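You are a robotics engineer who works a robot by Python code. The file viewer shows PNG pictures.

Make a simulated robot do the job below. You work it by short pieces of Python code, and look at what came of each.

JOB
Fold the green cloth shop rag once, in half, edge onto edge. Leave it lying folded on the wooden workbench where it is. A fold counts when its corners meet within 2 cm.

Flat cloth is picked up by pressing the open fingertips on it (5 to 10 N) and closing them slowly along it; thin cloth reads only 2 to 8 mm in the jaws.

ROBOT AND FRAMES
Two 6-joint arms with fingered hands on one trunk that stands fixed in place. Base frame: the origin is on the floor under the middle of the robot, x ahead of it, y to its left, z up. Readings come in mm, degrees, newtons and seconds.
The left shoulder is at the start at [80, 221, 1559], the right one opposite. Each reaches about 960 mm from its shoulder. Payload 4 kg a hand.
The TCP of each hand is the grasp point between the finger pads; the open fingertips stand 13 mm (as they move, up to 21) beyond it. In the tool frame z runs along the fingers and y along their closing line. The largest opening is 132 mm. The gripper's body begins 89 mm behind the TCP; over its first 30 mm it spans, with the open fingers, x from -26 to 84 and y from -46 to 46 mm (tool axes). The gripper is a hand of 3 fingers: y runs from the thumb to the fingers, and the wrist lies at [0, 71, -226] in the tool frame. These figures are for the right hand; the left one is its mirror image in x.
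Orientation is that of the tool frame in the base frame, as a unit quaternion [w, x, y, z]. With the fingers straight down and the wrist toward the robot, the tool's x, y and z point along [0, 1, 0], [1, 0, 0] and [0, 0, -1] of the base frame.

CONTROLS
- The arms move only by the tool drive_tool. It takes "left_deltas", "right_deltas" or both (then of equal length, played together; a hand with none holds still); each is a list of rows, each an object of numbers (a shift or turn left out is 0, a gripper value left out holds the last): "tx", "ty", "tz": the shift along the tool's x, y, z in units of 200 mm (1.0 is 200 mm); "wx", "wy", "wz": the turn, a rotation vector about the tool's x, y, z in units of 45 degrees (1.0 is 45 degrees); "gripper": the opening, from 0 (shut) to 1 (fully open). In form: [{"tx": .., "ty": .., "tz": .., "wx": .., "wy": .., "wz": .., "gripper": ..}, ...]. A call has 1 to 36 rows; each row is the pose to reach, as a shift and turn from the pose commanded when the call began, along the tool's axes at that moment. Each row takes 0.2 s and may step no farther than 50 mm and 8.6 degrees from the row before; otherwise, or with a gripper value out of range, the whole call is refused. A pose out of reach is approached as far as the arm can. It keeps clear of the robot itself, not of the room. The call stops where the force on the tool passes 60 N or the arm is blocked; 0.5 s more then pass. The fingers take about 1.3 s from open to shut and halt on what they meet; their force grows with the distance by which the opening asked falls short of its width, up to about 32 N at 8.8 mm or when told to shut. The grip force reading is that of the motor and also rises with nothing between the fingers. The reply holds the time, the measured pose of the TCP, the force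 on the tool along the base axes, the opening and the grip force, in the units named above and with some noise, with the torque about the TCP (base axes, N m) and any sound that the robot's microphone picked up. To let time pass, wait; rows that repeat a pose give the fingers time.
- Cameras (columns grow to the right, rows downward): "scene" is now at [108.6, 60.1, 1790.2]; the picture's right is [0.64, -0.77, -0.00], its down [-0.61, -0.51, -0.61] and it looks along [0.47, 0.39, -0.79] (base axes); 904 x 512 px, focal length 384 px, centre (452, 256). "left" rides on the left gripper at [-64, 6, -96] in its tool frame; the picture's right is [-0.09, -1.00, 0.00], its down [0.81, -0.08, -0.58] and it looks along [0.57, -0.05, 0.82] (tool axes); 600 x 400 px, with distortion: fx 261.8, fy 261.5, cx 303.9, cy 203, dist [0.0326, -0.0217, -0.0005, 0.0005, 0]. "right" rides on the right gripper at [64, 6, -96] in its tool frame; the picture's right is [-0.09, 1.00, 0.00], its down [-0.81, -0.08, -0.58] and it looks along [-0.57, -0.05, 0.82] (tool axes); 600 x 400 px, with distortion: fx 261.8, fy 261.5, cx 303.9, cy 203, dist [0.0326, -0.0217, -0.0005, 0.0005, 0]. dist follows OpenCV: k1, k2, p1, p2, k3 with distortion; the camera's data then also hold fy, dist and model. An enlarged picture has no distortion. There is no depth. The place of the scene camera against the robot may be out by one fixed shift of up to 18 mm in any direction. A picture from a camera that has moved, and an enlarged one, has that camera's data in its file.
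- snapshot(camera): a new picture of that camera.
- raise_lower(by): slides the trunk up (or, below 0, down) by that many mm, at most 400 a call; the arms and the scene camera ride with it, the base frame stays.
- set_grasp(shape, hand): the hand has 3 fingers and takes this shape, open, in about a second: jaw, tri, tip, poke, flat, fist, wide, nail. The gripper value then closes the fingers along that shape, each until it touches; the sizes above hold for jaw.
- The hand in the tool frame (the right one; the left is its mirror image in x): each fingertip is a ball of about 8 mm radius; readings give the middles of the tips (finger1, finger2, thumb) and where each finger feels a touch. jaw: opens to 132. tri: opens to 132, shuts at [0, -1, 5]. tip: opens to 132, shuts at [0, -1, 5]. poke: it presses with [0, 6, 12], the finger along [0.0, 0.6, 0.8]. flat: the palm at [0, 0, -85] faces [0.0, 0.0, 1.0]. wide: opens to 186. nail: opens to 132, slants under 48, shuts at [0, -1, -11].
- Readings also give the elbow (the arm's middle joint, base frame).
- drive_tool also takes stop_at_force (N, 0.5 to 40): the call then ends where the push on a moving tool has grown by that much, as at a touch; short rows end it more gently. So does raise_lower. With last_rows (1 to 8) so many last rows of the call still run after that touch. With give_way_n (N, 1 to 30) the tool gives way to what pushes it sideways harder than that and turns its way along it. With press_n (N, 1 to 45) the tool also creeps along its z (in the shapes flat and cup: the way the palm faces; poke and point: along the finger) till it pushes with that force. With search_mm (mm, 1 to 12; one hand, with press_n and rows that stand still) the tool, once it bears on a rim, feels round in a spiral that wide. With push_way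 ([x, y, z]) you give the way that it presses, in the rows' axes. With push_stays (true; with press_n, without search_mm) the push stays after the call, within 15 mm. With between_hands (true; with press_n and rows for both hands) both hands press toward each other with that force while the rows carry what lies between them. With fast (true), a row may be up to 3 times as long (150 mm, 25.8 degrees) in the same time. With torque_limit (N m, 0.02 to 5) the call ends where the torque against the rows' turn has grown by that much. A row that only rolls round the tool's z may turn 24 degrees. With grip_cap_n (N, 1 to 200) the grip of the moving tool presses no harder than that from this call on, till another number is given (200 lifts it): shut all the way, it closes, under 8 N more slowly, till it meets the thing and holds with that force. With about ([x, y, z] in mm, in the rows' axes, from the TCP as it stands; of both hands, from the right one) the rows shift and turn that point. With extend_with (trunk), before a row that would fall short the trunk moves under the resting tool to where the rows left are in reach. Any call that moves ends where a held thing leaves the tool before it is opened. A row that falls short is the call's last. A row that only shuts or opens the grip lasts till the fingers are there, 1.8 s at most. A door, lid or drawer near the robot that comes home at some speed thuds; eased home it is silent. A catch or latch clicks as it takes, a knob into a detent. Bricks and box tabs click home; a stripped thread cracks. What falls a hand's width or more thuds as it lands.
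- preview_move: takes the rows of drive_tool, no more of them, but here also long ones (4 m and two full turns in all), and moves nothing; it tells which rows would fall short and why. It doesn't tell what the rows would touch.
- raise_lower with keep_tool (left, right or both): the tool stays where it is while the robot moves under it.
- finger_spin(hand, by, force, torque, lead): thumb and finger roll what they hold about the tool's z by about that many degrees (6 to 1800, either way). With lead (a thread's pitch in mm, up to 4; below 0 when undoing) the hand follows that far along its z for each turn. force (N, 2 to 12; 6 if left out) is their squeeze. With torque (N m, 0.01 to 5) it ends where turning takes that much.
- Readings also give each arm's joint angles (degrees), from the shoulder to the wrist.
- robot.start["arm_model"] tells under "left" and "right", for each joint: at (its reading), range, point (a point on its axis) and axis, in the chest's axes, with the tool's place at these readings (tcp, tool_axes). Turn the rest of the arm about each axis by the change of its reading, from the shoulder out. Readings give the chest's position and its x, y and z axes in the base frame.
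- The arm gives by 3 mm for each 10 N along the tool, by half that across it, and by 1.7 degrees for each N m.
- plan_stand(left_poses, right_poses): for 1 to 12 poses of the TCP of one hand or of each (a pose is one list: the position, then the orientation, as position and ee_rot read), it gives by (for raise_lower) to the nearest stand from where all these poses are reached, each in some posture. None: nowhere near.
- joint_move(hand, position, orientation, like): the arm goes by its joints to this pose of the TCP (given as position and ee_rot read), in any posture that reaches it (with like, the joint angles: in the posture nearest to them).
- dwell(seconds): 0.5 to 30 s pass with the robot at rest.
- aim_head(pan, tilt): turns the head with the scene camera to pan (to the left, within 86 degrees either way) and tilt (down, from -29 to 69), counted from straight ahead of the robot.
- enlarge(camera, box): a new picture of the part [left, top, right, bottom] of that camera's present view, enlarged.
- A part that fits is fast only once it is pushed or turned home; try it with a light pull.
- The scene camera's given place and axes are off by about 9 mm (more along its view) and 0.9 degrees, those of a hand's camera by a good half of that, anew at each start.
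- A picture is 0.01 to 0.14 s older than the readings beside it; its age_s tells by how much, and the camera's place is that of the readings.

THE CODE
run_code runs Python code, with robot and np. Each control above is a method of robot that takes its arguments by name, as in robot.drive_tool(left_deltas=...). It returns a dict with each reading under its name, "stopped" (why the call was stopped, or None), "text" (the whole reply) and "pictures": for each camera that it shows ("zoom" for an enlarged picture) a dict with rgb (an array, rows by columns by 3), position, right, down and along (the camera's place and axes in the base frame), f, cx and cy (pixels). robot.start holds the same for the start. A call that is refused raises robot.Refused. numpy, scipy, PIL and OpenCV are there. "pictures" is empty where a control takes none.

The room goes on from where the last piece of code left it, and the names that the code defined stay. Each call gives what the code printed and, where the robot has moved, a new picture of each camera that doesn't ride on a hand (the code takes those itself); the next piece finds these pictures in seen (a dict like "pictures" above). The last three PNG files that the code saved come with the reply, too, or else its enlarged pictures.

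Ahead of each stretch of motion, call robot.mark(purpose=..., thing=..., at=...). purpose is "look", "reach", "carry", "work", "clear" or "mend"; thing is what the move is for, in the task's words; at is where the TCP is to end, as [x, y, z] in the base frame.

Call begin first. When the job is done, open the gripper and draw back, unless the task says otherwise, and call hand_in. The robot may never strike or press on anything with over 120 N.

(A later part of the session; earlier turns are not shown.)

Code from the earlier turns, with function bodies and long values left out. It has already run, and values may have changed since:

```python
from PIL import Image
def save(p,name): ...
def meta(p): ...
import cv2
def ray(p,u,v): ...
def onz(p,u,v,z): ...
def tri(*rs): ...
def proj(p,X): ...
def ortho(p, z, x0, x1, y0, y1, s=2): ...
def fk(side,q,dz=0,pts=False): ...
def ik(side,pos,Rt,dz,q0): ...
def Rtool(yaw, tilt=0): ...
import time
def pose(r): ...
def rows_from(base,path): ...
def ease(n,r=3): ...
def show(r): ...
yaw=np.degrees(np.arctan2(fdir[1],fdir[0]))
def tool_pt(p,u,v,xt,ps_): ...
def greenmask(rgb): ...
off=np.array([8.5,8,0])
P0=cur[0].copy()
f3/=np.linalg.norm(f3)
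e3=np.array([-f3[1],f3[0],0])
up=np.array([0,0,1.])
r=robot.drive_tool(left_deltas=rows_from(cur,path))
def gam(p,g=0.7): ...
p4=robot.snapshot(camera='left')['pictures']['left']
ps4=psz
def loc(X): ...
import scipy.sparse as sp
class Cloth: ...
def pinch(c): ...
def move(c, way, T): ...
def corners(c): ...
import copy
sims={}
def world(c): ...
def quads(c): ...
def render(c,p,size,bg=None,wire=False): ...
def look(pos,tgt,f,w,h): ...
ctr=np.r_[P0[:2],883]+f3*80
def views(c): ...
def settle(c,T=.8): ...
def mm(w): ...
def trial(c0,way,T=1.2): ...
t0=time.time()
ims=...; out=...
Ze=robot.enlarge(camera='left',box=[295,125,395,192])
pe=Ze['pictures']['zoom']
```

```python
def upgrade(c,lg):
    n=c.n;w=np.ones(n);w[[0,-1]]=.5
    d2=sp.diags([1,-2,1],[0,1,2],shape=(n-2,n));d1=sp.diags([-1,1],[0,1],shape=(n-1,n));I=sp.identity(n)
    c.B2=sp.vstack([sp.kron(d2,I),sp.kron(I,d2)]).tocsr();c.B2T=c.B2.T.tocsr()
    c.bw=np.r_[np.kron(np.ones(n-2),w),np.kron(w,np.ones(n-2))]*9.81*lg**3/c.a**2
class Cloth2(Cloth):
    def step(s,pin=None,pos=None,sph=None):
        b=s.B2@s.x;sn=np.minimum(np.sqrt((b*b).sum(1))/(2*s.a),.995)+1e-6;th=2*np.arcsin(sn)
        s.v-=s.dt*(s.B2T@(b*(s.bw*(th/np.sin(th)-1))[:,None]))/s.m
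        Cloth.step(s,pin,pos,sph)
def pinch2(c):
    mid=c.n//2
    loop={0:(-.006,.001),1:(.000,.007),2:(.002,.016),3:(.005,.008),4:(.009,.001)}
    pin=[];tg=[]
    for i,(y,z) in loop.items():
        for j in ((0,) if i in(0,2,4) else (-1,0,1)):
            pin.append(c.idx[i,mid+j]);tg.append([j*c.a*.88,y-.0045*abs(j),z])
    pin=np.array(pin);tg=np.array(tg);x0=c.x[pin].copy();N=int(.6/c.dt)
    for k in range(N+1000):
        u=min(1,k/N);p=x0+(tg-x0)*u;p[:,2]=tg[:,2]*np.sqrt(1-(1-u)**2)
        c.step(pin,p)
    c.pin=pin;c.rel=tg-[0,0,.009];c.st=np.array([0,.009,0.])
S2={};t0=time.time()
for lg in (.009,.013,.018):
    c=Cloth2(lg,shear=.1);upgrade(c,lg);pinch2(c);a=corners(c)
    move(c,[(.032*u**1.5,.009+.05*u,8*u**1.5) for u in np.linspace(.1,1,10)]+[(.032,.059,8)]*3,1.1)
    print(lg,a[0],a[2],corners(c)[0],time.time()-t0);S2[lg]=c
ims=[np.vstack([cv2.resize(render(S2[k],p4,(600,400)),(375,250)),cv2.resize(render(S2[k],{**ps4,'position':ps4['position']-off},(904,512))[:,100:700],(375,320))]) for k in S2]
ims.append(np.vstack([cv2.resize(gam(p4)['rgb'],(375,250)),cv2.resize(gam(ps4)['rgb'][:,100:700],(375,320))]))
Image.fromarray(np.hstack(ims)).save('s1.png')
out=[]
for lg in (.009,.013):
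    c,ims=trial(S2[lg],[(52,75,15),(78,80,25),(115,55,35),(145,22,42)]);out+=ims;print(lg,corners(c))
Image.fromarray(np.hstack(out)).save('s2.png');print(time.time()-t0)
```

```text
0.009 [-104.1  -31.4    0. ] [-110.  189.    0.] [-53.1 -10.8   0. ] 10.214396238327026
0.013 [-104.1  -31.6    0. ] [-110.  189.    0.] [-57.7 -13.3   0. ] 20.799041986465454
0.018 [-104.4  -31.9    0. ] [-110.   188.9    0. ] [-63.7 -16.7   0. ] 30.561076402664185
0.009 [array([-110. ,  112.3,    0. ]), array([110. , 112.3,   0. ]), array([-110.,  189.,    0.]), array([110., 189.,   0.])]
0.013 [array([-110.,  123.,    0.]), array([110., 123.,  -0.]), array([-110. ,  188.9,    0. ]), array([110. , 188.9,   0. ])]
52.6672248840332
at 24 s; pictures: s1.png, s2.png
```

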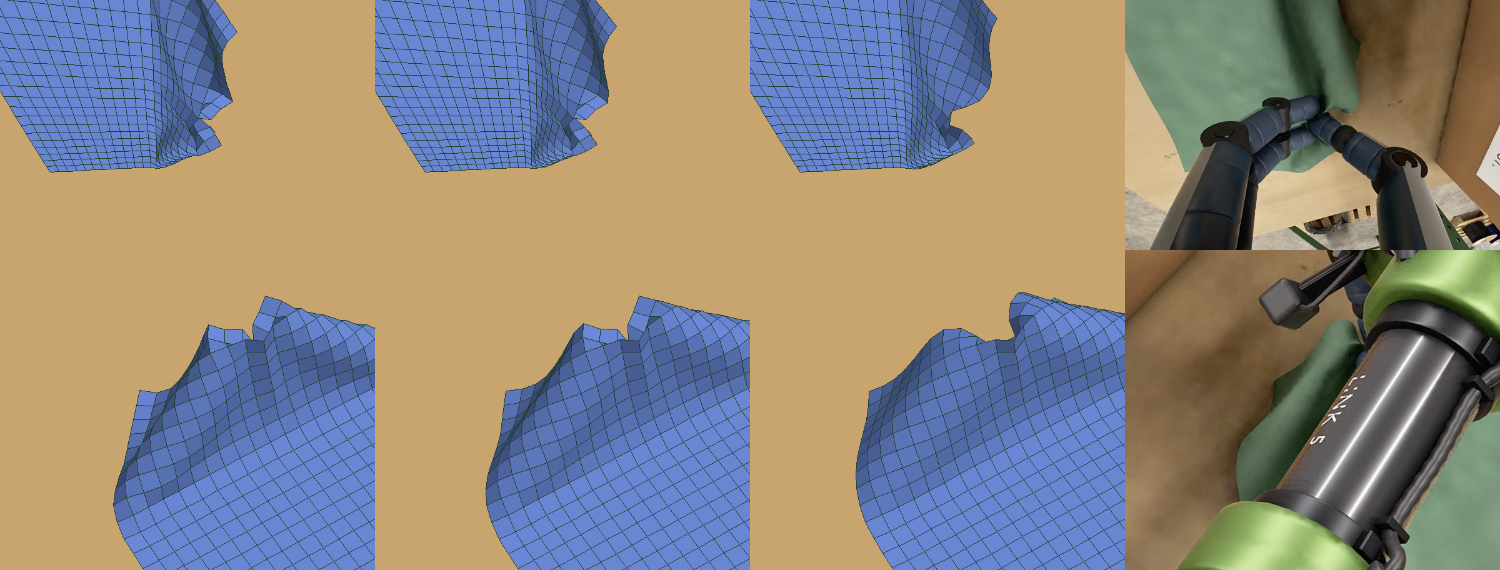

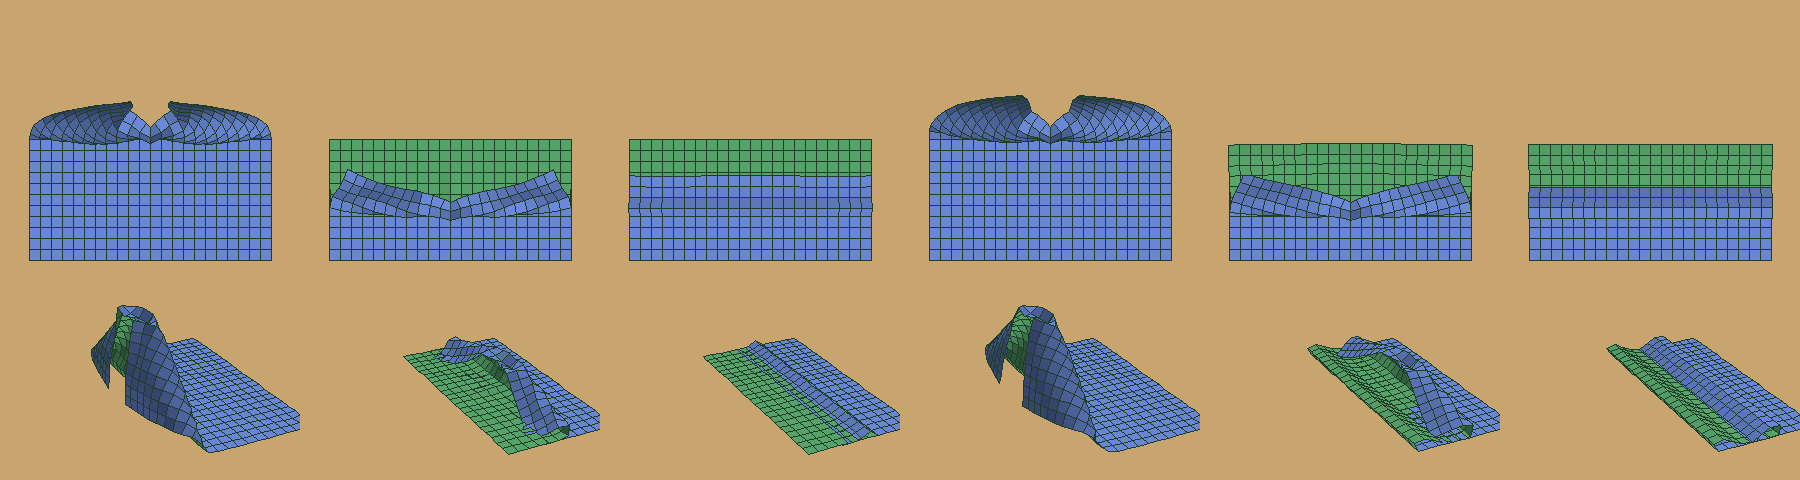

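```python
class BC:
    # half cloth, batch; x[b,comp,i,j]; j=2 is the centre line, 0,1 ghosts ; comp=(e,f,z)
    def __init__(s,lgs,n=29,shear=.1,mu=.6,damp=6.):
        s.n=n;s.m=n//2+3;s.a=a=.22/(n-1);s.B=B=len(lgs);F=np.float32
        I,J=np.meshgrid(np.arange(n),np.arange(s.m)-2,indexing='ij')
        s.x=np.tile(np.stack([J*a,I*a-.031,0*I])[None],(B,1,1,1)).astype(F);s.v=np.zeros_like(s.x)
        wi=np.ones(n);wi[[0,-1]]=.5;wj=np.ones(s.m);wj[-1]=.5
        s.wi=wi[:,None].astype(F);s.wj=wj[None].astype(F);s.im=(1/(s.wi*s.wj*a*a)).astype(F)
        s.kb=(9.81*np.array(lgs)**3/a**2).reshape(B,1,1,1).astype(F);s.k=200.;s.ks=(200*np.ones(B)*shear).reshape(B,1,1,1).astype(F)
        s.dt=2e-4;s.mu=mu;s.damp=damp;s.cnt=0;s.pairs=None;s.lgs=list(lgs)
    def take(s,ix):
        c=copy.copy(s)
        for k in('x','v','kb','ks','st'):setattr(c,k,getattr(s,k)[ix].copy())
        c.B=len(ix);c.cnt=0;c.lgs=[s.lgs[i] for i in ix];return c
    def contacts(s):
        from scipy.spatial import cKDTree
        n,m=s.n,s.m;X=s.x.transpose(0,2,3,1);nr=np.cross(np.gradient(X,axis=2),np.gradient(X,axis=1));nr/=-np.linalg.norm(nr,axis=-1,keepdims=True)+1e-12 # underside normal
        I,J=np.meshgrid(np.arange(n),np.arange(m),indexing='ij');I=I.ravel();J=J.ravel();bb=[];pa=[];pb=[]
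        src=np.where((I<n*.3)&(J>=2))[0];dst=np.where((I<n*.6)&(J>=2))[0]
        for b in range(s.B):
            Y=X[b].reshape(-1,3);d,k=cKDTree(Y[dst]).query(Y[src],k=14,distance_upper_bound=s.a*1.1);ok=np.isfinite(d);k=dst[np.minimum(k,len(dst)-1)]
            ok&=(I[k]>I[src][:,None])&(np.hypot(I[k]-I[src][:,None],J[k]-J[src][:,None])>3.1)
            h=ok.any(1);kk=k[np.arange(len(src)),ok.argmax(1)]
            bb.append(np.full(h.sum(),b));pa.append(src[h]);pb.append(kk[h])
        bb,pa,pb=map(np.concatenate,(bb,pa,pb));s.pairs=(bb,pa,pb,nr.reshape(s.B,-1,3)[bb,pb])
    def step(s,pin=None,pos=None,mask=None,sph=None):
        x=s.x;a=s.a;F=np.zeros_like(x);S=slice;A=S(None);xd=x+s.v*np.float32(1.5e-4)
        for p,q,l0,k in (((S(1,None),A),(S(0,-1),A),a,s.k*s.wj),((A,S(1,None)),(A,S(0,-1)),a,s.k*s.wi),((S(1,None),S(1,None)),(S(0,-1),S(0,-1)),a*2**.5,s.ks),((S(1,None),S(0,-1)),(S(0,-1),S(1,None)),a*2**.5,s.ks)):
            p=(A,A)+p;q=(A,A)+q;d=x[p]-x[q];d*=k*(1-np.float32(l0)/np.sqrt((d*d).sum(1,keepdims=True)));F[p]-=d;F[q]+=d
        for p,q,r_,w in (((S(2,None),A),(S(1,-1),A),(S(0,-2),A),s.wj),((A,S(2,None)),(A,S(1,-1)),(A,S(0,-2)),s.wi)):
            p=(A,A)+p;q=(A,A)+q;r_=(A,A)+r_;b=xd[p]+xd[r_]-2*xd[q];s2=np.minimum((b*b).sum(1,keepdims=True)*np.float32(.25/a/a),np.float32(.95))
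            b*=s.kb*w/(1-s2)**np.float32(.68);F[p]-=b;F[r_]-=b;F[q]+=2*b
        t=(xd[:,:,1:,1:]+xd[:,:,:-1,:-1]-xd[:,:,1:,:-1]-xd[:,:,:-1,1:])*(2*s.kb)
        F[:,:,1:,1:]-=t;F[:,:,:-1,:-1]-=t;F[:,:,1:,:-1]+=t;F[:,:,:-1,1:]+=t
        v=s.v;dt=np.float32(s.dt);v+=F*(s.im*dt);v[:,2]-=9.81*dt;v*=np.float32(1-s.damp*dt)
        if s.cnt%25==0:s.contacts()
        s.cnt+=1;bb,pa,pb,nr=s.pairs;xf=x.reshape(s.B,3,-1);vf=v.reshape(s.B,3,-1)
        if len(bb):
            d=((xf[bb,:,pa]-xf[bb,:,pb])*nr).sum(1);vr=vf[bb,:,pa]-vf[bb,:,pb];vn=(vr*nr).sum(1)
            j=np.maximum(0,np.minimum((.001-d)*200,.15)-vn)*(d<.001)*(d>-.005)*.3
            vt=vr-vn[:,None]*nr;J=j[:,None]*nr-vt*np.minimum(.3,s.mu*j/(np.linalg.norm(vt,axis=1)+1e-9))[:,None]
            vf[bb,:,pa]+=J;vf[bb,:,pb]-=J
        if sph is not None:
            C,V,rad=sph # B,K,3
            nn=int(s.n*.45);xs=x[:,:,:nn,2:7];vs=v[:,:,:nn,2:7]
            q=xs[:,None]-C[:,:,:,None,None];dd=np.sqrt((q*q).sum(2,keepdims=True));h=dd<rad
            if h.any():
                q/=dd;vr=vs[:,None]-V[:,:,:,None,None];vn=(vr*q).sum(2,keepdims=True)
                j=np.maximum(0,np.minimum((rad-dd)*200,.1)-vn)*h*.5;vt=vr-vn*q
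                vs+=(j*q-vt*np.minimum(.5,1.0*j/(np.sqrt((vt*vt).sum(2,keepdims=True))+1e-9))).sum(1)
        dn=np.maximum(0,-x[:,2]/dt-v[:,2]);v[:,2]+=dn
        vt=np.sqrt(v[:,0]**2+v[:,1]**2)+np.float32(1e-9);v[:,:2]*=np.maximum(0,1-s.mu*dn/vt)[:,None]
        if pin is not None:
            nv=(pos-xf[:,:,pin])/dt
            vf[:,:,pin]=nv if mask is None else np.where(mask[:,None,None],nv,vf[:,:,pin])
        v[:,0,:,2]=0;x+=dt*v
        for arr in(x,v):
            arr[:,:,:,1]=arr[:,:,:,3];arr[:,:,:,0]=arr[:,:,:,4];arr[:,0,:,:2]*=-1
    def pinch(s):
        loop={0:(-.008,.000),1:(-.001,.003),2:(.002,.010),3:(.004,.0172),4:(.006,.010),5:(.007,.003)}
        pin=[];tg=[]
        for i,(y,z) in loop.items():
            for j in ((0,1) if i in(2,4) else (0,)):
                pin.append(i*s.m+2+j);tg.append([j*s.a*.9,y-.0034*j,z])
        s.pin=np.array(pin);tg=np.array(tg).T;x0=s.x.reshape(s.B,3,-1)[0][:,s.pin].copy();N=int(.5/s.dt)
        for k in range(N+500):
            u=min(1,k/N);p=x0+(tg-x0)*u;p[2]=tg[2]*np.sqrt(1-(1-u)**2);s.step(s.pin,p[None])
        s.rel=tg-np.array([[0],[0],[.009]]);s.st=np.tile([0,9.,0,0],(s.B,1))
    def run(s,ways,T):
        # ways[b]: list of (time, s, z, tilt, opening) mm,deg
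        N=int(T/s.dt);t=np.arange(N+1)*s.dt;Sx=[]
        for b,w in enumerate(ways):
            W=np.vstack([np.r_[0,s.st[b]],w]);Sx.append(np.stack([np.interp(t,W[:,0],W[:,i]) for i in range(1,5)],1))
        Sx=np.stack(Sx,1);th=np.radians(Sx[...,2]);ca,sa=np.cos(th),np.sin(th)
        def tf(e,y,z,k): return np.stack([e+0*ca[k][:,None],Sx[k,:,0,None]/1e3+y*ca[k][:,None]+z*sa[k][:,None],Sx[k,:,1,None]/1e3-y*sa[k][:,None]+z*ca[k][:,None]],1)
        se=np.array([0,0,0,.012,.012,.012]);sy=np.array([-.006,-.012,-.018,.007,.014,.021]);sz=np.array([-.002,.007,.016,-.003,.004,.011]);sg=np.array([-1,-.95,-.9,1,.95,.9])/2e3
        Cp=None
        for k in range(1,N+1):
            mask=Sx[k,:,3]<3;C=tf(se,sy+sg*Sx[k,:,3,None],sz,k).transpose(0,2,1).astype(np.float32)
            V=(C-Cp)/s.dt if Cp is not None else 0*C;Cp=C
            s.step(s.pin,tf(*s.rel,k),mask,(C,V,np.float32(.008)) if not mask.all() else None)
        s.st=Sx[-1]
    def full(s,b):
        h=s.x[b,:,:,2:].transpose(1,2,0);l=h[:,:0:-1]*[-1,1,1];o=type('o',(),{})();o.x=np.concatenate([l,h],1).reshape(-1,3).astype(float);o.idx=np.arange(s.n**2).reshape(s.n,s.n);return o
    def rep(s,b): x=s.x[b]*1000;return 'corner',x[:,0,-1],'mid',x[1:,0,2],'far',round(float(x[1,-1,-1]),1)
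t0=time.time()
c0=BC([.010,.013,.016,.019]*2,shear=np.array([.1]*4+[.5]*4));c0.pinch();print(time.time()-t0);print(c0.rep(1),c0.rep(5))
w=[(u*.9,32*u**1.5,9+50*u,8*u**1.5,0) for u in np.linspace(.1,1,10)]
c0.run([w]*8,1.1);print(time.time()-t0)
for b in range(8):print(c0.rep(b))
def cmp(c,bs,pa,pb):
    ims=[np.vstack([cv2.resize(render(c.full(b),pa,(600,400)),(330,220),interpolation=cv2.INTER_AREA),cv2.resize(render(c.full(b),{**pb,'position':pb['position']-off},(904,512))[:,100:700],(330,280),interpolation=cv2.INTER_AREA)]) for b in bs]
    ims.append(np.vstack([cv2.resize(gam(pa)['rgb'],(330,220)),cv2.resize(gam(pb)['rgb'][:,100:700],(330,280))]));return np.hstack(ims)
Image.fromarray(np.vstack([cmp(c0,range(4),p4,ps4),cmp(c0,range(4,8),p4,ps4)])).save('s1.png')
```

```text
5.305344581604004
('corner', array([104.9, -32.1,   0. ], dtype=float32), 'mid', array([-8.,  0.], dtype=float32), 'far', 189.0) ('corner', array([103.9, -32.3,   0. ], dtype=float32), 'mid', array([-8.,  0.], dtype=float32), 'far', 189.0)
17.100743293762207
('corner', array([ 53.6, -14.9,   0. ], dtype=float32), 'mid', array([22.8, 51.2], dtype=float32), 'far', 189.0)
('corner', array([ 56.8, -16.9,   0. ], dtype=float32), 'mid', array([22.8, 51.2], dtype=float32), 'far', 189.0)
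('corner', array([ 60.6, -18.8,   0. ], dtype=float32), 'mid', array([22.8, 51.2], dtype=float32), 'far', 188.9)
('corner', array([ 63. , -19.4,   0. ], dtype=float32), 'mid', array([22.8, 51.2], dtype=float32), 'far', 188.9)
('corner', array([ 53.6, -13. ,   0. ], dtype=float32), 'mid', array([22.8, 51.2], dtype=float32), 'far', 188.7)
('corner', array([ 56.6, -15.7,   0. ], dtype=float32), 'mid', array([22.8, 51.2], dtype=float32), 'far', 188.9)
('corner', array([ 61.3, -17. ,   0. ], dtype=float32), 'mid', array([22.8, 51.2], dtype=float32), 'far', 188.9)
('corner', array([ 63. , -16.9,   0. ], dtype=float32), 'mid', array([22.8, 51.2], dtype=float32), 'far', 189.0)
at 24 s; pictures: s1.png
```

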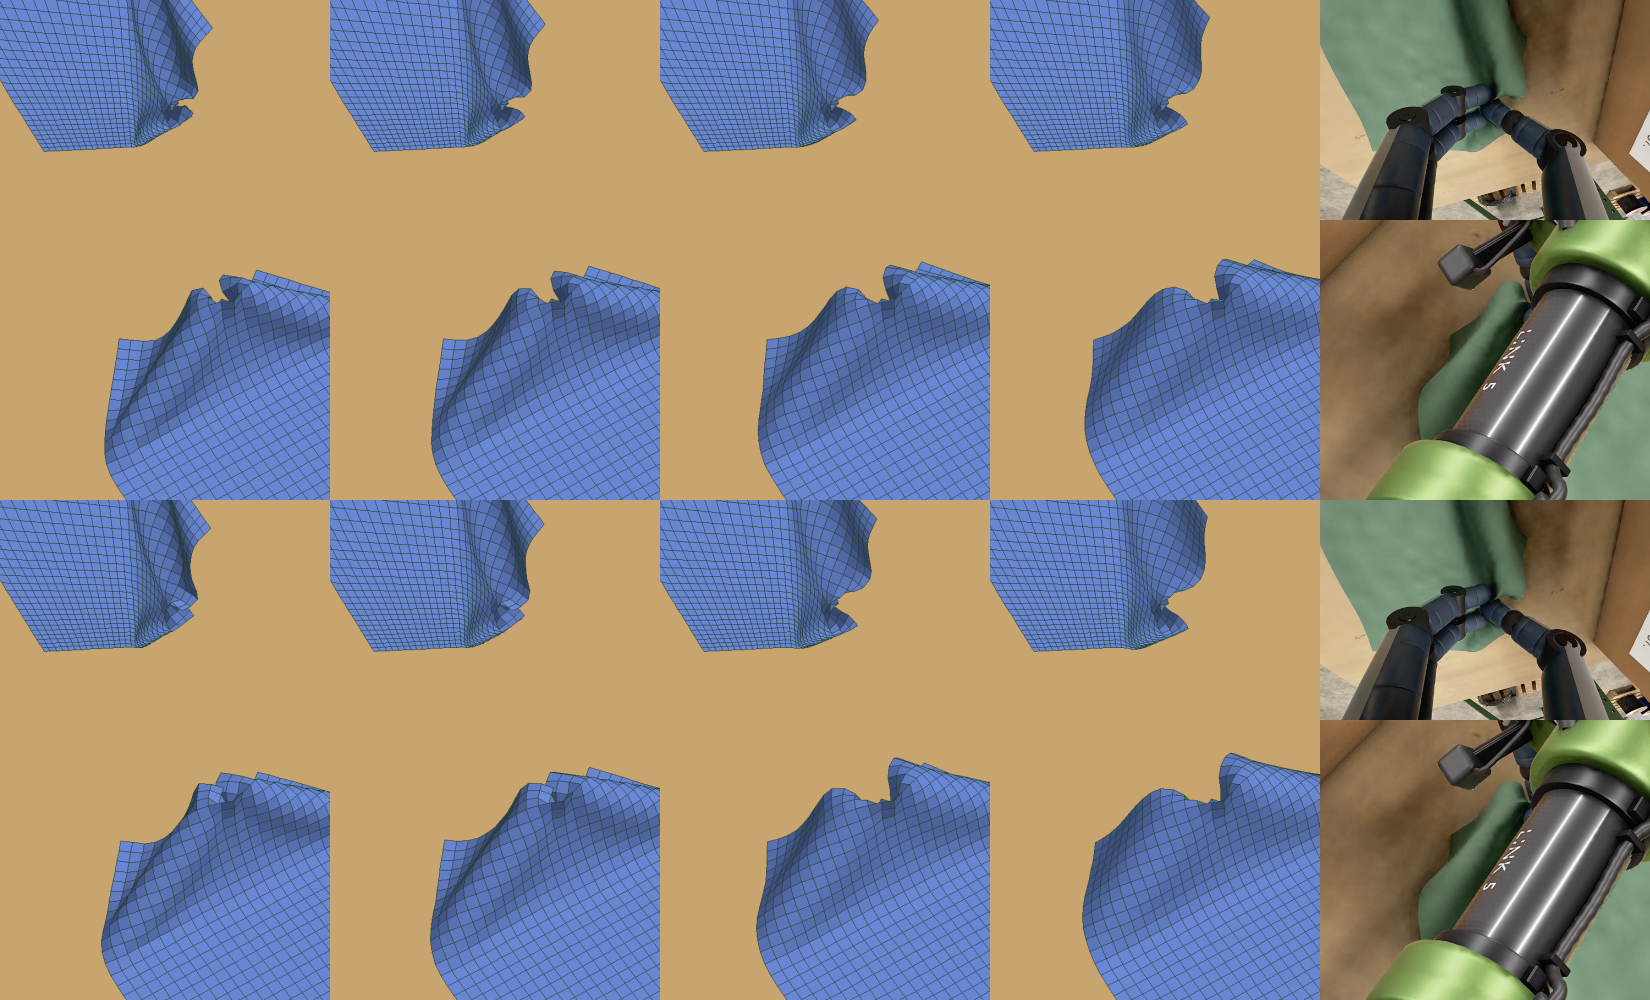

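```python
def pinch3(s):
    loop={0:(-.008,.000),1:(-.001,.003),2:(.001,.0105),3:(.000,.018),4:(.007,.0175),5:(.006,.010),6:(.007,.003)}
    pin=[];tg=[]
    for i,(y,z) in loop.items():
        for j in ((0,1) if i in(2,5) else (0,)):
            pin.append(i*s.m+2+j);tg.append([j*s.a*.9,y-.0034*j,z])
    s.pin=np.array(pin);tg=np.array(tg).T;x0=s.x.reshape(s.B,3,-1)[0][:,s.pin].copy();N=int(.5/s.dt)
    for k in range(N+500):
        u=min(1,k/N);p=x0+(tg-x0)*u;p[2]=tg[2]*np.sqrt(1-(1-u)**2);s.step(s.pin,p[None])
    s.rel=tg-np.array([[0],[0],[.009]]);s.st=np.tile([0,9.,0,0],(s.B,1))
t0=time.time()
c0=BC([.010,.013,.016,.019],shear=.2);pinch3(c0);c0.run([w]*4,1.1)
for b in range(4):print(c0.rep(b))
c1=c0.take([0,1,2,3]*3)
ends=[(141,22,42),(141,34,70),(141,14,15)]
ways=[[(.35,58,72,e[2]*.35,0),(.6,88,68,e[2]*.6,0),(1.0,120,45+(e[1]-22)*.5,e[2]*.9,0),(1.3,*e,0)] for e in ends for _ in range(4)]
c1.run(ways,1.5);print(time.time()-t0)
def sheet(c,cols=4,name='s1.png'):
    ims=[np.hstack([render(c.full(b),look(ctr+f3*40+up*1000,ctr+f3*40,900,220,170),(220,170)),render(c.full(b),look(ctr-e3*600+up*250-f3*100,ctr+f3*40+up*20,700,220,170),(220,170))]) for b in range(c.B)]
    Image.fromarray(np.vstack([np.hstack(ims[i:i+cols]) for i in range(0,c.B,cols)])).save(name)
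sheet(c1)
for b in range(c1.B):print(c1.lgs[b],c1.rep(b))
```

```text
('corner', array([ 46.1, -15.5,   0. ], dtype=float32), 'mid', array([22.8, 51.2], dtype=float32), 'far', 181.5)
('corner', array([ 50.7, -18.9,   0. ], dtype=float32), 'mid', array([22.8, 51.2], dtype=float32), 'far', 181.8)
('corner', array([ 54.4, -20.8,   0. ], dtype=float32), 'mid', array([22.8, 51.2], dtype=float32), 'far', 182.0)
('corner', array([ 56.5, -20.5,   0. ], dtype=float32), 'mid', array([22.8, 51.2], dtype=float32), 'far', 182.1)
31.013113260269165
0.01 ('corner', array([55.8, 63.7, -0. ], dtype=float32), 'mid', array([129. ,  20.7], dtype=float32), 'far', 181.5)
0.013 ('corner', array([107.1, 127. ,   1.3], dtype=float32), 'mid', array([129. ,  20.7], dtype=float32), 'far', 181.8)
0.016 ('corner', array([104.6, 117.4,   3.9], dtype=float32), 'mid', array([129. ,  20.7], dtype=float32), 'far', 182.0)
0.019 ('corner', array([106.7, 114.8,  17.6], dtype=float32), 'mid', array([129. ,  20.7], dtype=float32), 'far', 182.1)
0.01 ('corner', array([87.8, 95.3,  0.8], dtype=float32), 'mid', array([129.8,  38.4], dtype=float32), 'far', 181.5)
0.013 ('corner', array([103. , 126.3,   2.1], dtype=float32), 'mid', array([129.8,  38.4], dtype=float32), 'far', 181.8)
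0.016 ('corner', array([106.6, 120. ,  18.4], dtype=float32), 'mid', array([129.8,  38.4], dtype=float32), 'far', 182.0)
0.019 ('corner', array([108.3, 120. ,  34.3], dtype=float32), 'mid', array([129.8,  38.4], dtype=float32), 'far', 182.1)
0.01 ('corner', array([52.3, 56.7,  0. ], dtype=float32), 'mid', array([130.9,   7.4], dtype=float32), 'far', 181.6)
0.013 ('corner', array([108.1, 121.5,   1.2], dtype=float32), 'mid', array([130.9,   7.4], dtype=float32), 'far', 181.8)
0.016 ('corner', array([105.2, 111.4,   1. ], dtype=float32), 'mid', array([130.9,   7.4], dtype=float32), 'far', 182.0)
0.019 ('corner', array([105.5, 109. ,   9.3], dtype=float32), 'mid', array([130.9,   7.4], dtype=float32), 'far', 182.1)
at 24 s; pictures: s1.png
```

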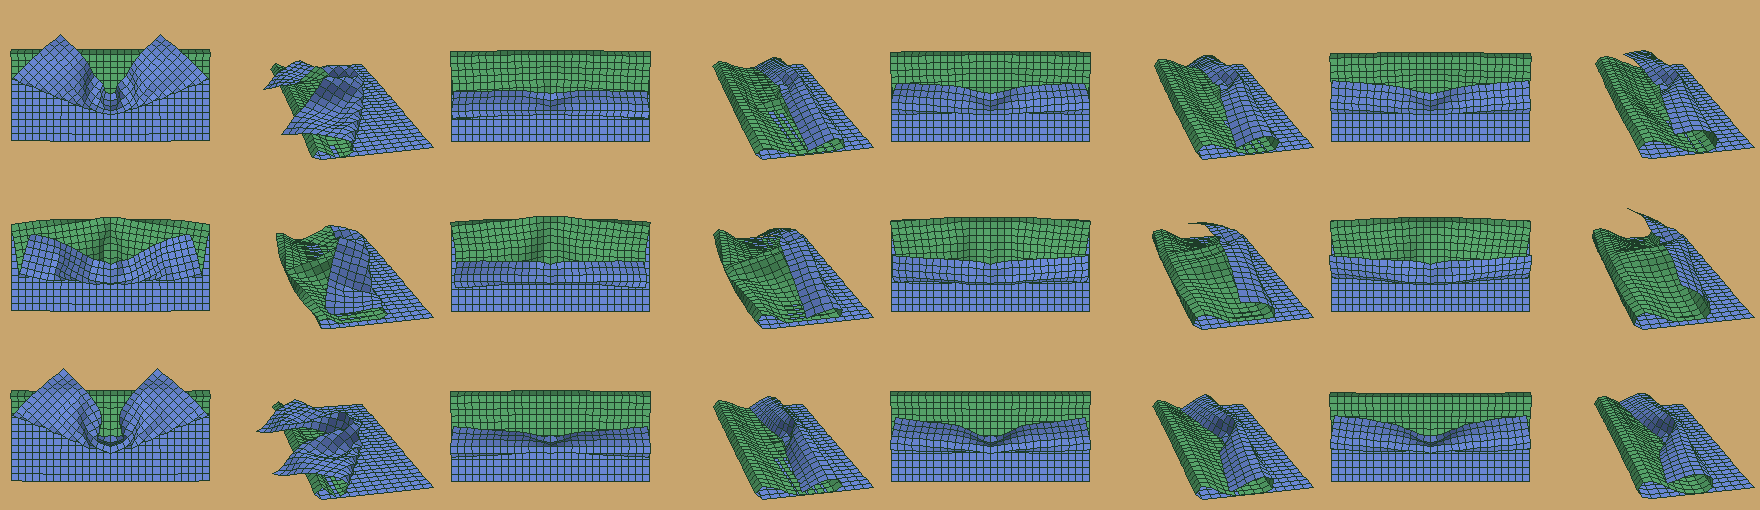

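```python
t0=time.time()
c2=c1.take(list(range(12)))
ways=[]
for e in ends:
    th=np.radians(e[2]);o=40
    for _ in range(4):
        ways.append([(.4,e[0]+5,e[1]+o/2*np.sin(th),e[2],o),(.6,e[0]+5,e[1]+o/2*np.sin(th),e[2],o),(1.2,e[0]+70,e[1]+o/2*np.sin(th)+5,e[2],o),(1.4,e[0]+90,e[1]+70,e[2],o)])
c2.run(ways,1.7);sheet(c2)
for b in range(c2.B):print(c2.lgs[b],c2.rep(b))
print(time.time()-t0)
```

```text
0.01 ('corner', array([70.9, 47.1,  0. ], dtype=float32), 'mid', array([119.4,   5.6], dtype=float32), 'far', 177.4)
0.013 ('corner', array([110. , 125.7,   1. ], dtype=float32), 'mid', array([125.9,   0.9], dtype=float32), 'far', 181.8)
0.016 ('corner', array([110. , 206.3,  -0. ], dtype=float32), 'mid', array([206.3,   0. ], dtype=float32), 'far', 182.0)
0.019 ('corner', array([110. , 228.5,   0. ], dtype=float32), 'mid', array([228.6,   0. ], dtype=float32), 'far', 182.1)
0.01 ('corner', array([92.5, 97.7,  3.3], dtype=float32), 'mid', array([119.,  39.], dtype=float32), 'far', 181.6)
0.013 ('corner', array([110. , 120.4,   1. ], dtype=float32), 'mid', array([120.6,   1. ], dtype=float32), 'far', 181.8)
0.016 ('corner', array([ 75.6, 268.5,   0. ], dtype=float32), 'mid', array([250.1,  14.8], dtype=float32), 'far', 182.1)
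0.019 ('corner', array([ 65.4, 279.2,   0. ], dtype=float32), 'mid', array([262.1,  28.3], dtype=float32), 'far', 182.3)
0.01 ('corner', array([48.6, 49.9,  0. ], dtype=float32), 'mid', array([137.9,   6.2], dtype=float32), 'far', 181.5)
0.013 ('corner', array([110.1, 124.6,   0.9], dtype=float32), 'mid', array([124.3,   1. ], dtype=float32), 'far', 181.8)
0.016 ('corner', array([109.8, 195.6,   0. ], dtype=float32), 'mid', array([195.1,   0. ], dtype=float32), 'far', 182.0)
0.019 ('corner', array([109.9, 200.9,   0. ], dtype=float32), 'mid', array([200.5,   0. ], dtype=float32), 'far', 182.1)
30.55233073234558
at 24 s; pictures: s1.png
```

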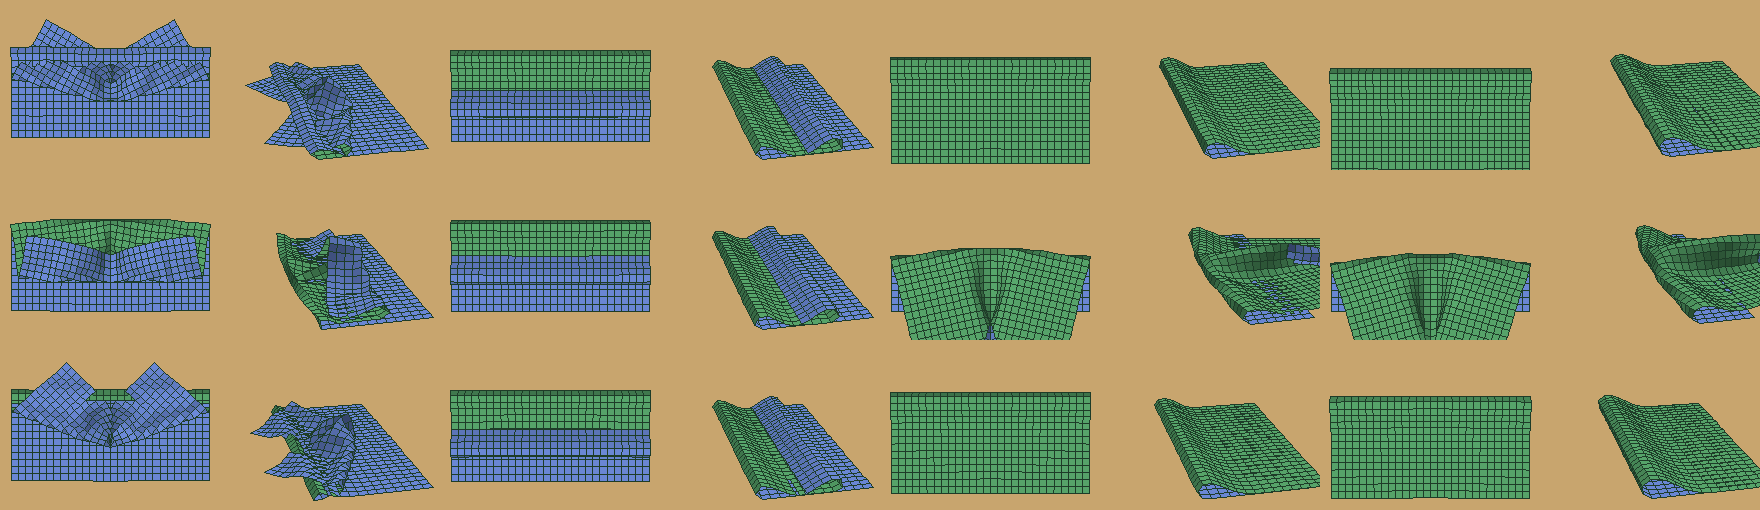

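```python
from scipy.interpolate import CubicSpline
Z0=np.r_[P0[:2],883.]
def PP(s,z,t,e=0,dy=0,g=None): return (Z0+f3*s+up*z+e3*e,Rtool(yaw+dy,-t),g)
cur=pose(r);l=loc(cur[0]);print(l)
W=np.array([(l[1],l[2],8),(58,72,19),(88,68,32),(112,51,43),(127,35,50)])
cs=CubicSpline(np.linspace(0,1,len(W)),W)
path=[PP(*cs(u)) for u in ease(14,2)]
rows=rows_from(cur,path)
t=robot.preview_move(left_deltas=rows)['text'];print(t)
if 'fall short' not in t:
    robot.mark(purpose='work',thing='green cloth shop rag',at=[float(x) for x in path[-1][0]])
    r=robot.drive_tool(left_deltas=rows);show(r);print(loc(pose(r)[0]))
    p5=robot.snapshot(camera='left')['pictures']['left'];save(gam(p5),'l1.png')
    Zs=robot.enlarge(camera='scene',box=[425,265,545,355]); ps5=Zs['pictures']['zoom'];save(gam(ps5),'z2.png')
```

```text
[-0.7 32.7 58.6]
every row is in reach
left fingertips at the last pose, as now bent (base frame): [[537.0, 319.0, 911.0], [559.0, 311.0, 911.0], [550.0, 320.0, 921.0]]
stopped None
time_s 27.6
left_position [549.8, 315.6, 918.3]
left_ee_rot [-0.415, 0.895, -0.15, 0.07]
left_wrist_force [-1.4, 0.2, -1.0]
left_moment [-0.02, 0.02, -0.01]
left_finger_gap 6.0
left_grip_force 32.4
left_fingertips [[-11.6, 5.1, 2.4], [12.0, 5.8, 3.4], [-0.7, -4.9, -0.1]]
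left_joint angles [-15.6, 13.4, 0.0, 49.1, -91.4, -86.9, -62.2]
chest position [5.2, 0.7, 1558.3]
[  1.3 127.5  35.3]
at 28 s; pictures: scene, l1.png, z2.png
```

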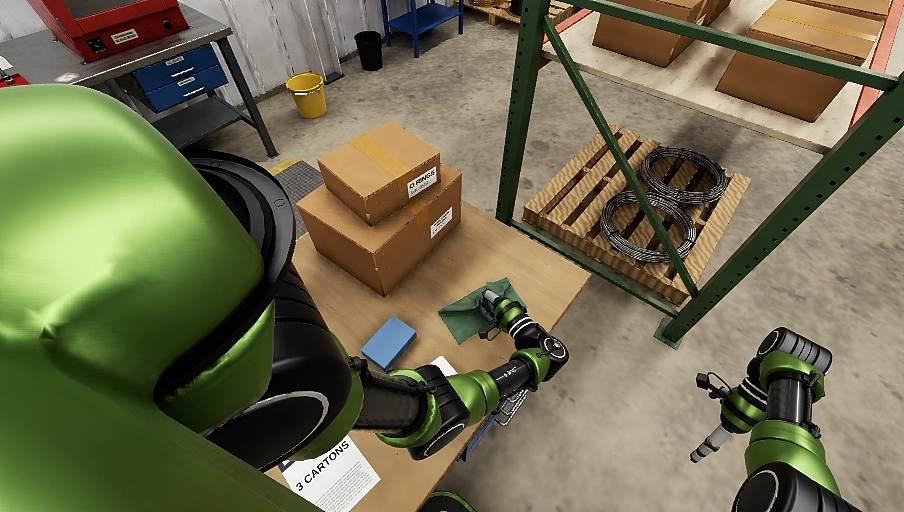

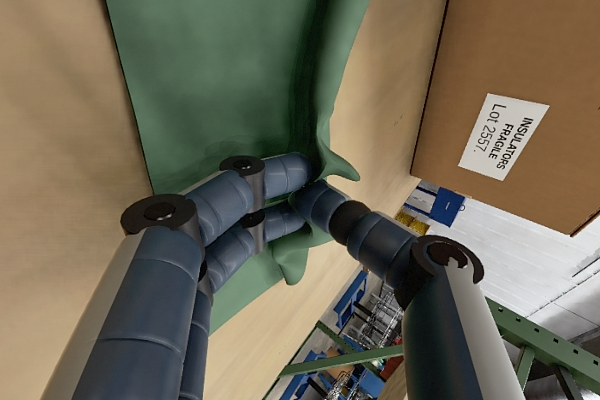

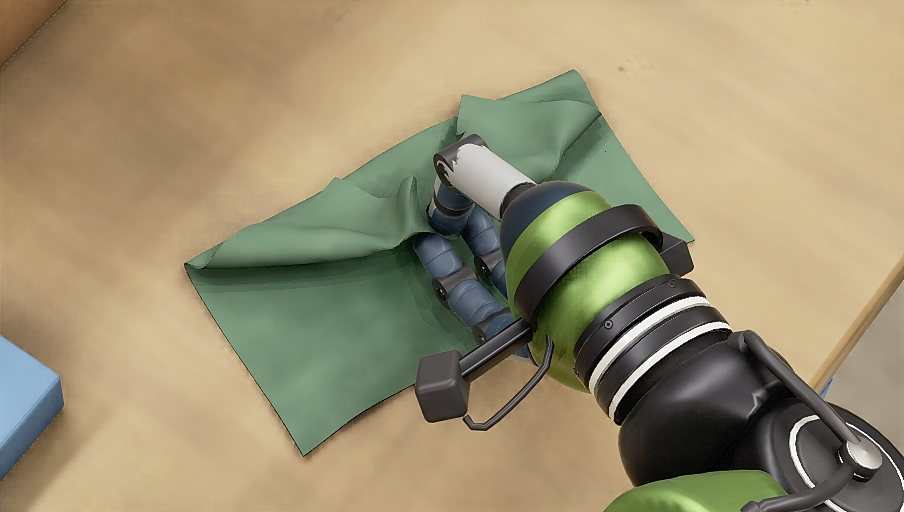

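```python
def sc(p): return {**p,'position':p['position']-off}
s5=sc(ps5)
for n,q,zs in [('C',(335,178),(885,895,905)),('B',(462,95),(885,895,905)),('foldN',(185,265),(885,)),('foldF',(574,70),(885,)),('foldM',(410,140),(888,)),('D',(304,456),(883,)),('A',(694,240),(883,))]:
    print(n,[loc(onz(s5,*q,z)) for z in zs])
Zs=robot.enlarge(camera='scene',box=[435,275,525,326]); ps5b=Zs['pictures']['zoom'];save(gam(ps5b),'z2.png')
t0=time.time()
c0=BC([.006,.0075,.009,.0105]*2,shear=np.array([.02]*4+[.2]*4),mu=.7);pinch3(c0);c0.run([w]*8,1.0)
for b in range(8):print(c0.rep(b))
wy=[(1.4*(i+1)/14,*cs(u),0) for i,u in enumerate(ease(14,2))]
c0.run([wy]*8,1.6);print(time.time()-t0)
for b in range(8):print(c0.rep(b))
ims=[cv2.resize(render(c0.full(b),s5,(904,512))[30:490,150:750],(400,307),interpolation=cv2.INTER_AREA) for b in range(8)]
Image.fromarray(np.vstack([np.hstack(ims[:4]),np.hstack(ims[4:])])).save('s1.png')
```

```text
C [array([-20.4,  60.7,   2. ]), array([-23.9,  65.8,  12. ]), array([-27.5,  70.9,  22. ])]
B [array([59.5, 53. ,  2. ]), array([55.1, 58.2, 12. ]), array([50.7, 63.4, 22. ])]
foldN [array([-106.5,   64.2,    2. ])]
foldF [array([116.,  70.,   2.])]
foldM [array([21.5, 63.1,  5. ])]
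D [array([-109.4,  174.4,    0. ])]
A [array([107.2, 178. ,   0. ])]
('corner', array([ 47.6, -12.9,   0. ], dtype=float32), 'mid', array([22.8, 51.2], dtype=float32), 'far', 187.2)
('corner', array([ 49.8, -15. ,   0. ], dtype=float32), 'mid', array([22.8, 51.2], dtype=float32), 'far', 188.1)
('corner', array([ 51.3, -15.4,   0. ], dtype=float32), 'mid', array([22.8, 51.2], dtype=float32), 'far', 188.4)
('corner', array([ 53.1, -16.1,   0. ], dtype=float32), 'mid', array([22.8, 51.2], dtype=float32), 'far', 188.5)
('corner', array([44.2, -8.4,  0. ], dtype=float32), 'mid', array([22.8, 51.2], dtype=float32), 'far', 181.0)
('corner', array([ 45. , -12.2,   0. ], dtype=float32), 'mid', array([22.8, 51.2], dtype=float32), 'far', 181.5)
('corner', array([ 45.2, -14.3,   0. ], dtype=float32), 'mid', array([22.8, 51.2], dtype=float32), 'far', 181.8)
('corner', array([ 47.4, -16.1,   0. ], dtype=float32), 'mid', array([22.8, 51.2], dtype=float32), 'far', 182.0)
40.580580711364746
('corner', array([ 7.7, 70.6,  0. ], dtype=float32), 'mid', array([115. ,  35.3], dtype=float32), 'far', 187.1)
('corner', array([-2.3, 80.3,  0. ], dtype=float32), 'mid', array([115. ,  35.3], dtype=float32), 'far', 188.0)
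('corner', array([ 9.7, 40.8,  0. ], dtype=float32), 'mid', array([115. ,  35.3], dtype=float32), 'far', 188.5)
('corner', array([13.3, 41.2,  0. ], dtype=float32), 'mid', array([115. ,  35.3], dtype=float32), 'far', 188.5)
('corner', array([77.4, 77.7,  6. ], dtype=float32), 'mid', array([115. ,  35.3], dtype=float32), 'far', 180.9)
('corner', array([45.7, 51.9,  0. ], dtype=float32), 'mid', array([115. ,  35.3], dtype=float32), 'far', 181.7)
('corner', array([47.1, 51.6, -0. ], dtype=float32), 'mid', array([115. ,  35.3], dtype=float32), 'far', 181.8)
('corner', array([55. , 53.7,  3.4], dtype=float32), 'mid', array([115. ,  35.3], dtype=float32), 'far', 182.0)
at 28 s; pictures: z2.png, s1.png
```

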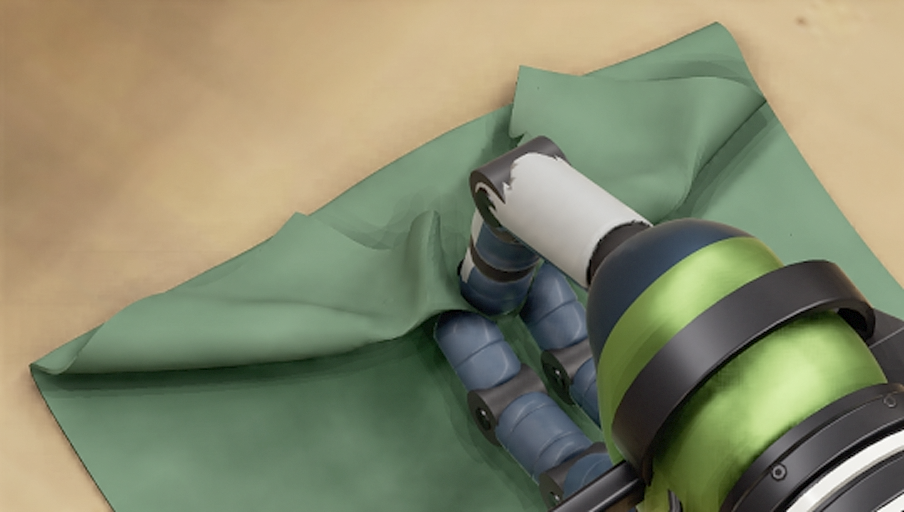

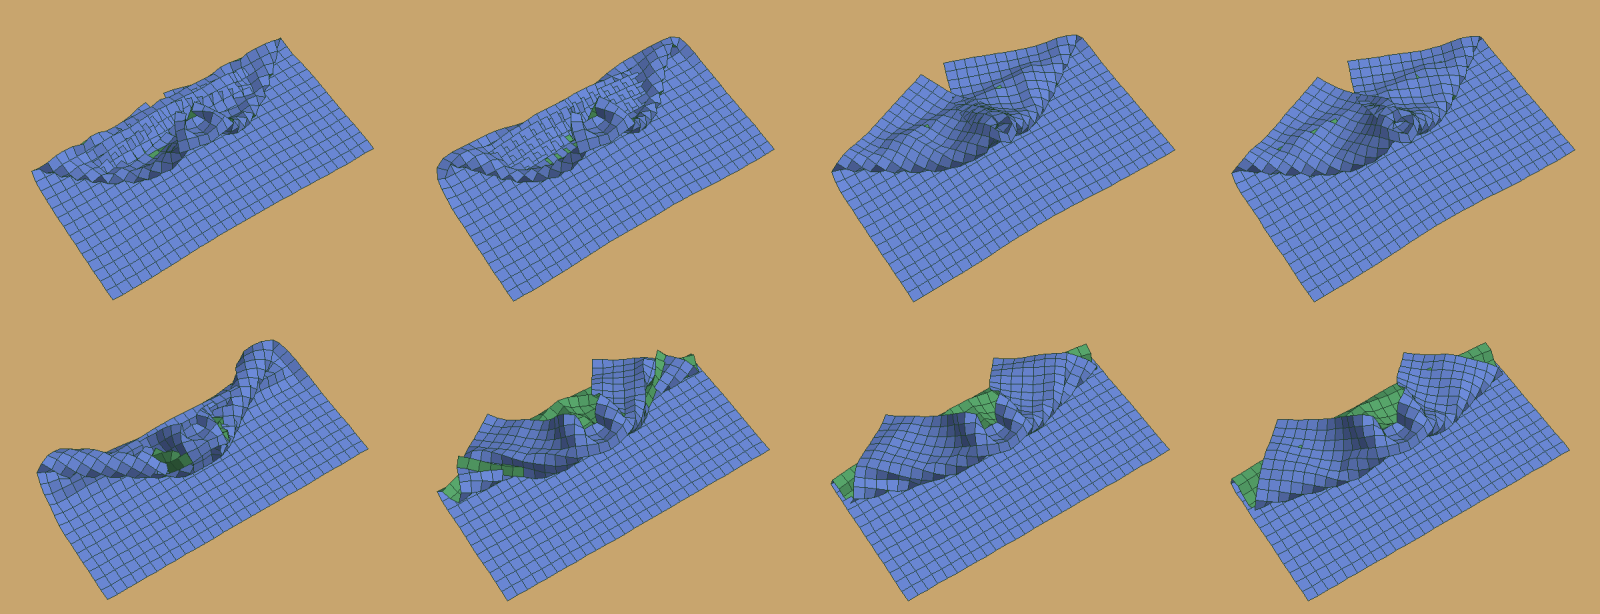

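```python
t0=time.time()
mans=[[(.8,100,18,30,0)],
      [(.4,100,60,35,0),(.8,68,66,15,0),(1.0,58,52,12,0),(1.5,95,15,25,0)],
      [(.4,100,60,35,0),(.8,68,66,15,0),(1.0,55,50,10,0),(1.5,70,14,10,0)],
      [(.4,100,60,35,0),(.8,80,75,15,0),(1.5,100,15,20,0)]]
c1=c0.take([5,6]*4);ways=[]
for m_ in mans:
    e=m_[-1];th=np.radians(e[3])
    for _ in range(2): ways.append(m_+[(1.55,*e[1:]),(1.8,e[1],e[2]+12*np.sin(th),e[3],24),(2.1,e[1]+5,e[2]+60,e[3],24)])
c1.run(ways,2.3);print(time.time()-t0)
def sheet(c,cols=4,name='s1.png',cf=-10):
    ims=[np.vstack([render(c.full(b),look(ctr+f3*cf+up*1000,ctr+f3*cf,1500,400,350),(400,350)),render(c.full(b),look(ctr-e3*600+up*250-f3*200,ctr+f3*cf+up*20,1100,400,200),(400,200))]) for b in range(c.B)]
    Image.fromarray(np.vstack([np.hstack(ims[i:i+cols]) for i in range(0,c.B,cols)])).save(name)
sheet(c1)
for b in range(c1.B):print(c1.lgs[b],c1.rep(b),'fold',(c1.x[b,1,9:,2:].min(0)*1000)[::3])
```

```text
33.43805718421936
0.0075 ('corner', array([105.8,  68. ,   1.1], dtype=float32), 'mid', array([92.3,  0. ], dtype=float32), 'far', 181.5) fold [67.3 67.5 67.7 66.5 65.8]
0.009 ('corner', array([94.3, 96.6,  0.5], dtype=float32), 'mid', array([119.2,   5.2], dtype=float32), 'far', 172.7) fold [87.4 87.3 87.7 88.  88.3]
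0.0075 ('corner', array([92.2, 41.5,  2.3], dtype=float32), 'mid', array([92.3,  0. ], dtype=float32), 'far', 176.9) fold [59.8 60.6 57.6 55.5 56.7]
0.009 ('corner', array([97.4, 50.1,  0. ], dtype=float32), 'mid', array([70.3,  0.8], dtype=float32), 'far', 179.5) fold [55.7 57.4 68.3 73.2 76.1]
0.0075 ('corner', array([88.2, 41.3,  4.3], dtype=float32), 'mid', array([82.3, 10.6], dtype=float32), 'far', 178.9) fold [68.2 67.8 68.1 71.5 65.8]
0.009 ('corner', array([91.7, 38.4,  0. ], dtype=float32), 'mid', array([62.1,  1.6], dtype=float32), 'far', 175.6) fold [53.5 56.7 64.7 67.8 73.8]
0.0075 ('corner', array([60.9, 45.9,  5.4], dtype=float32), 'mid', array([70.1,  2.4], dtype=float32), 'far', 179.2) fold [58.  58.1 57.7 57.2 58.7]
0.009 ('corner', array([92.6, 43. ,  0. ], dtype=float32), 'mid', array([91., -0.], dtype=float32), 'far', 180.7) fold [71.  74.5 81.3 80.3 83.6]
at 28 s; pictures: s1.png
```

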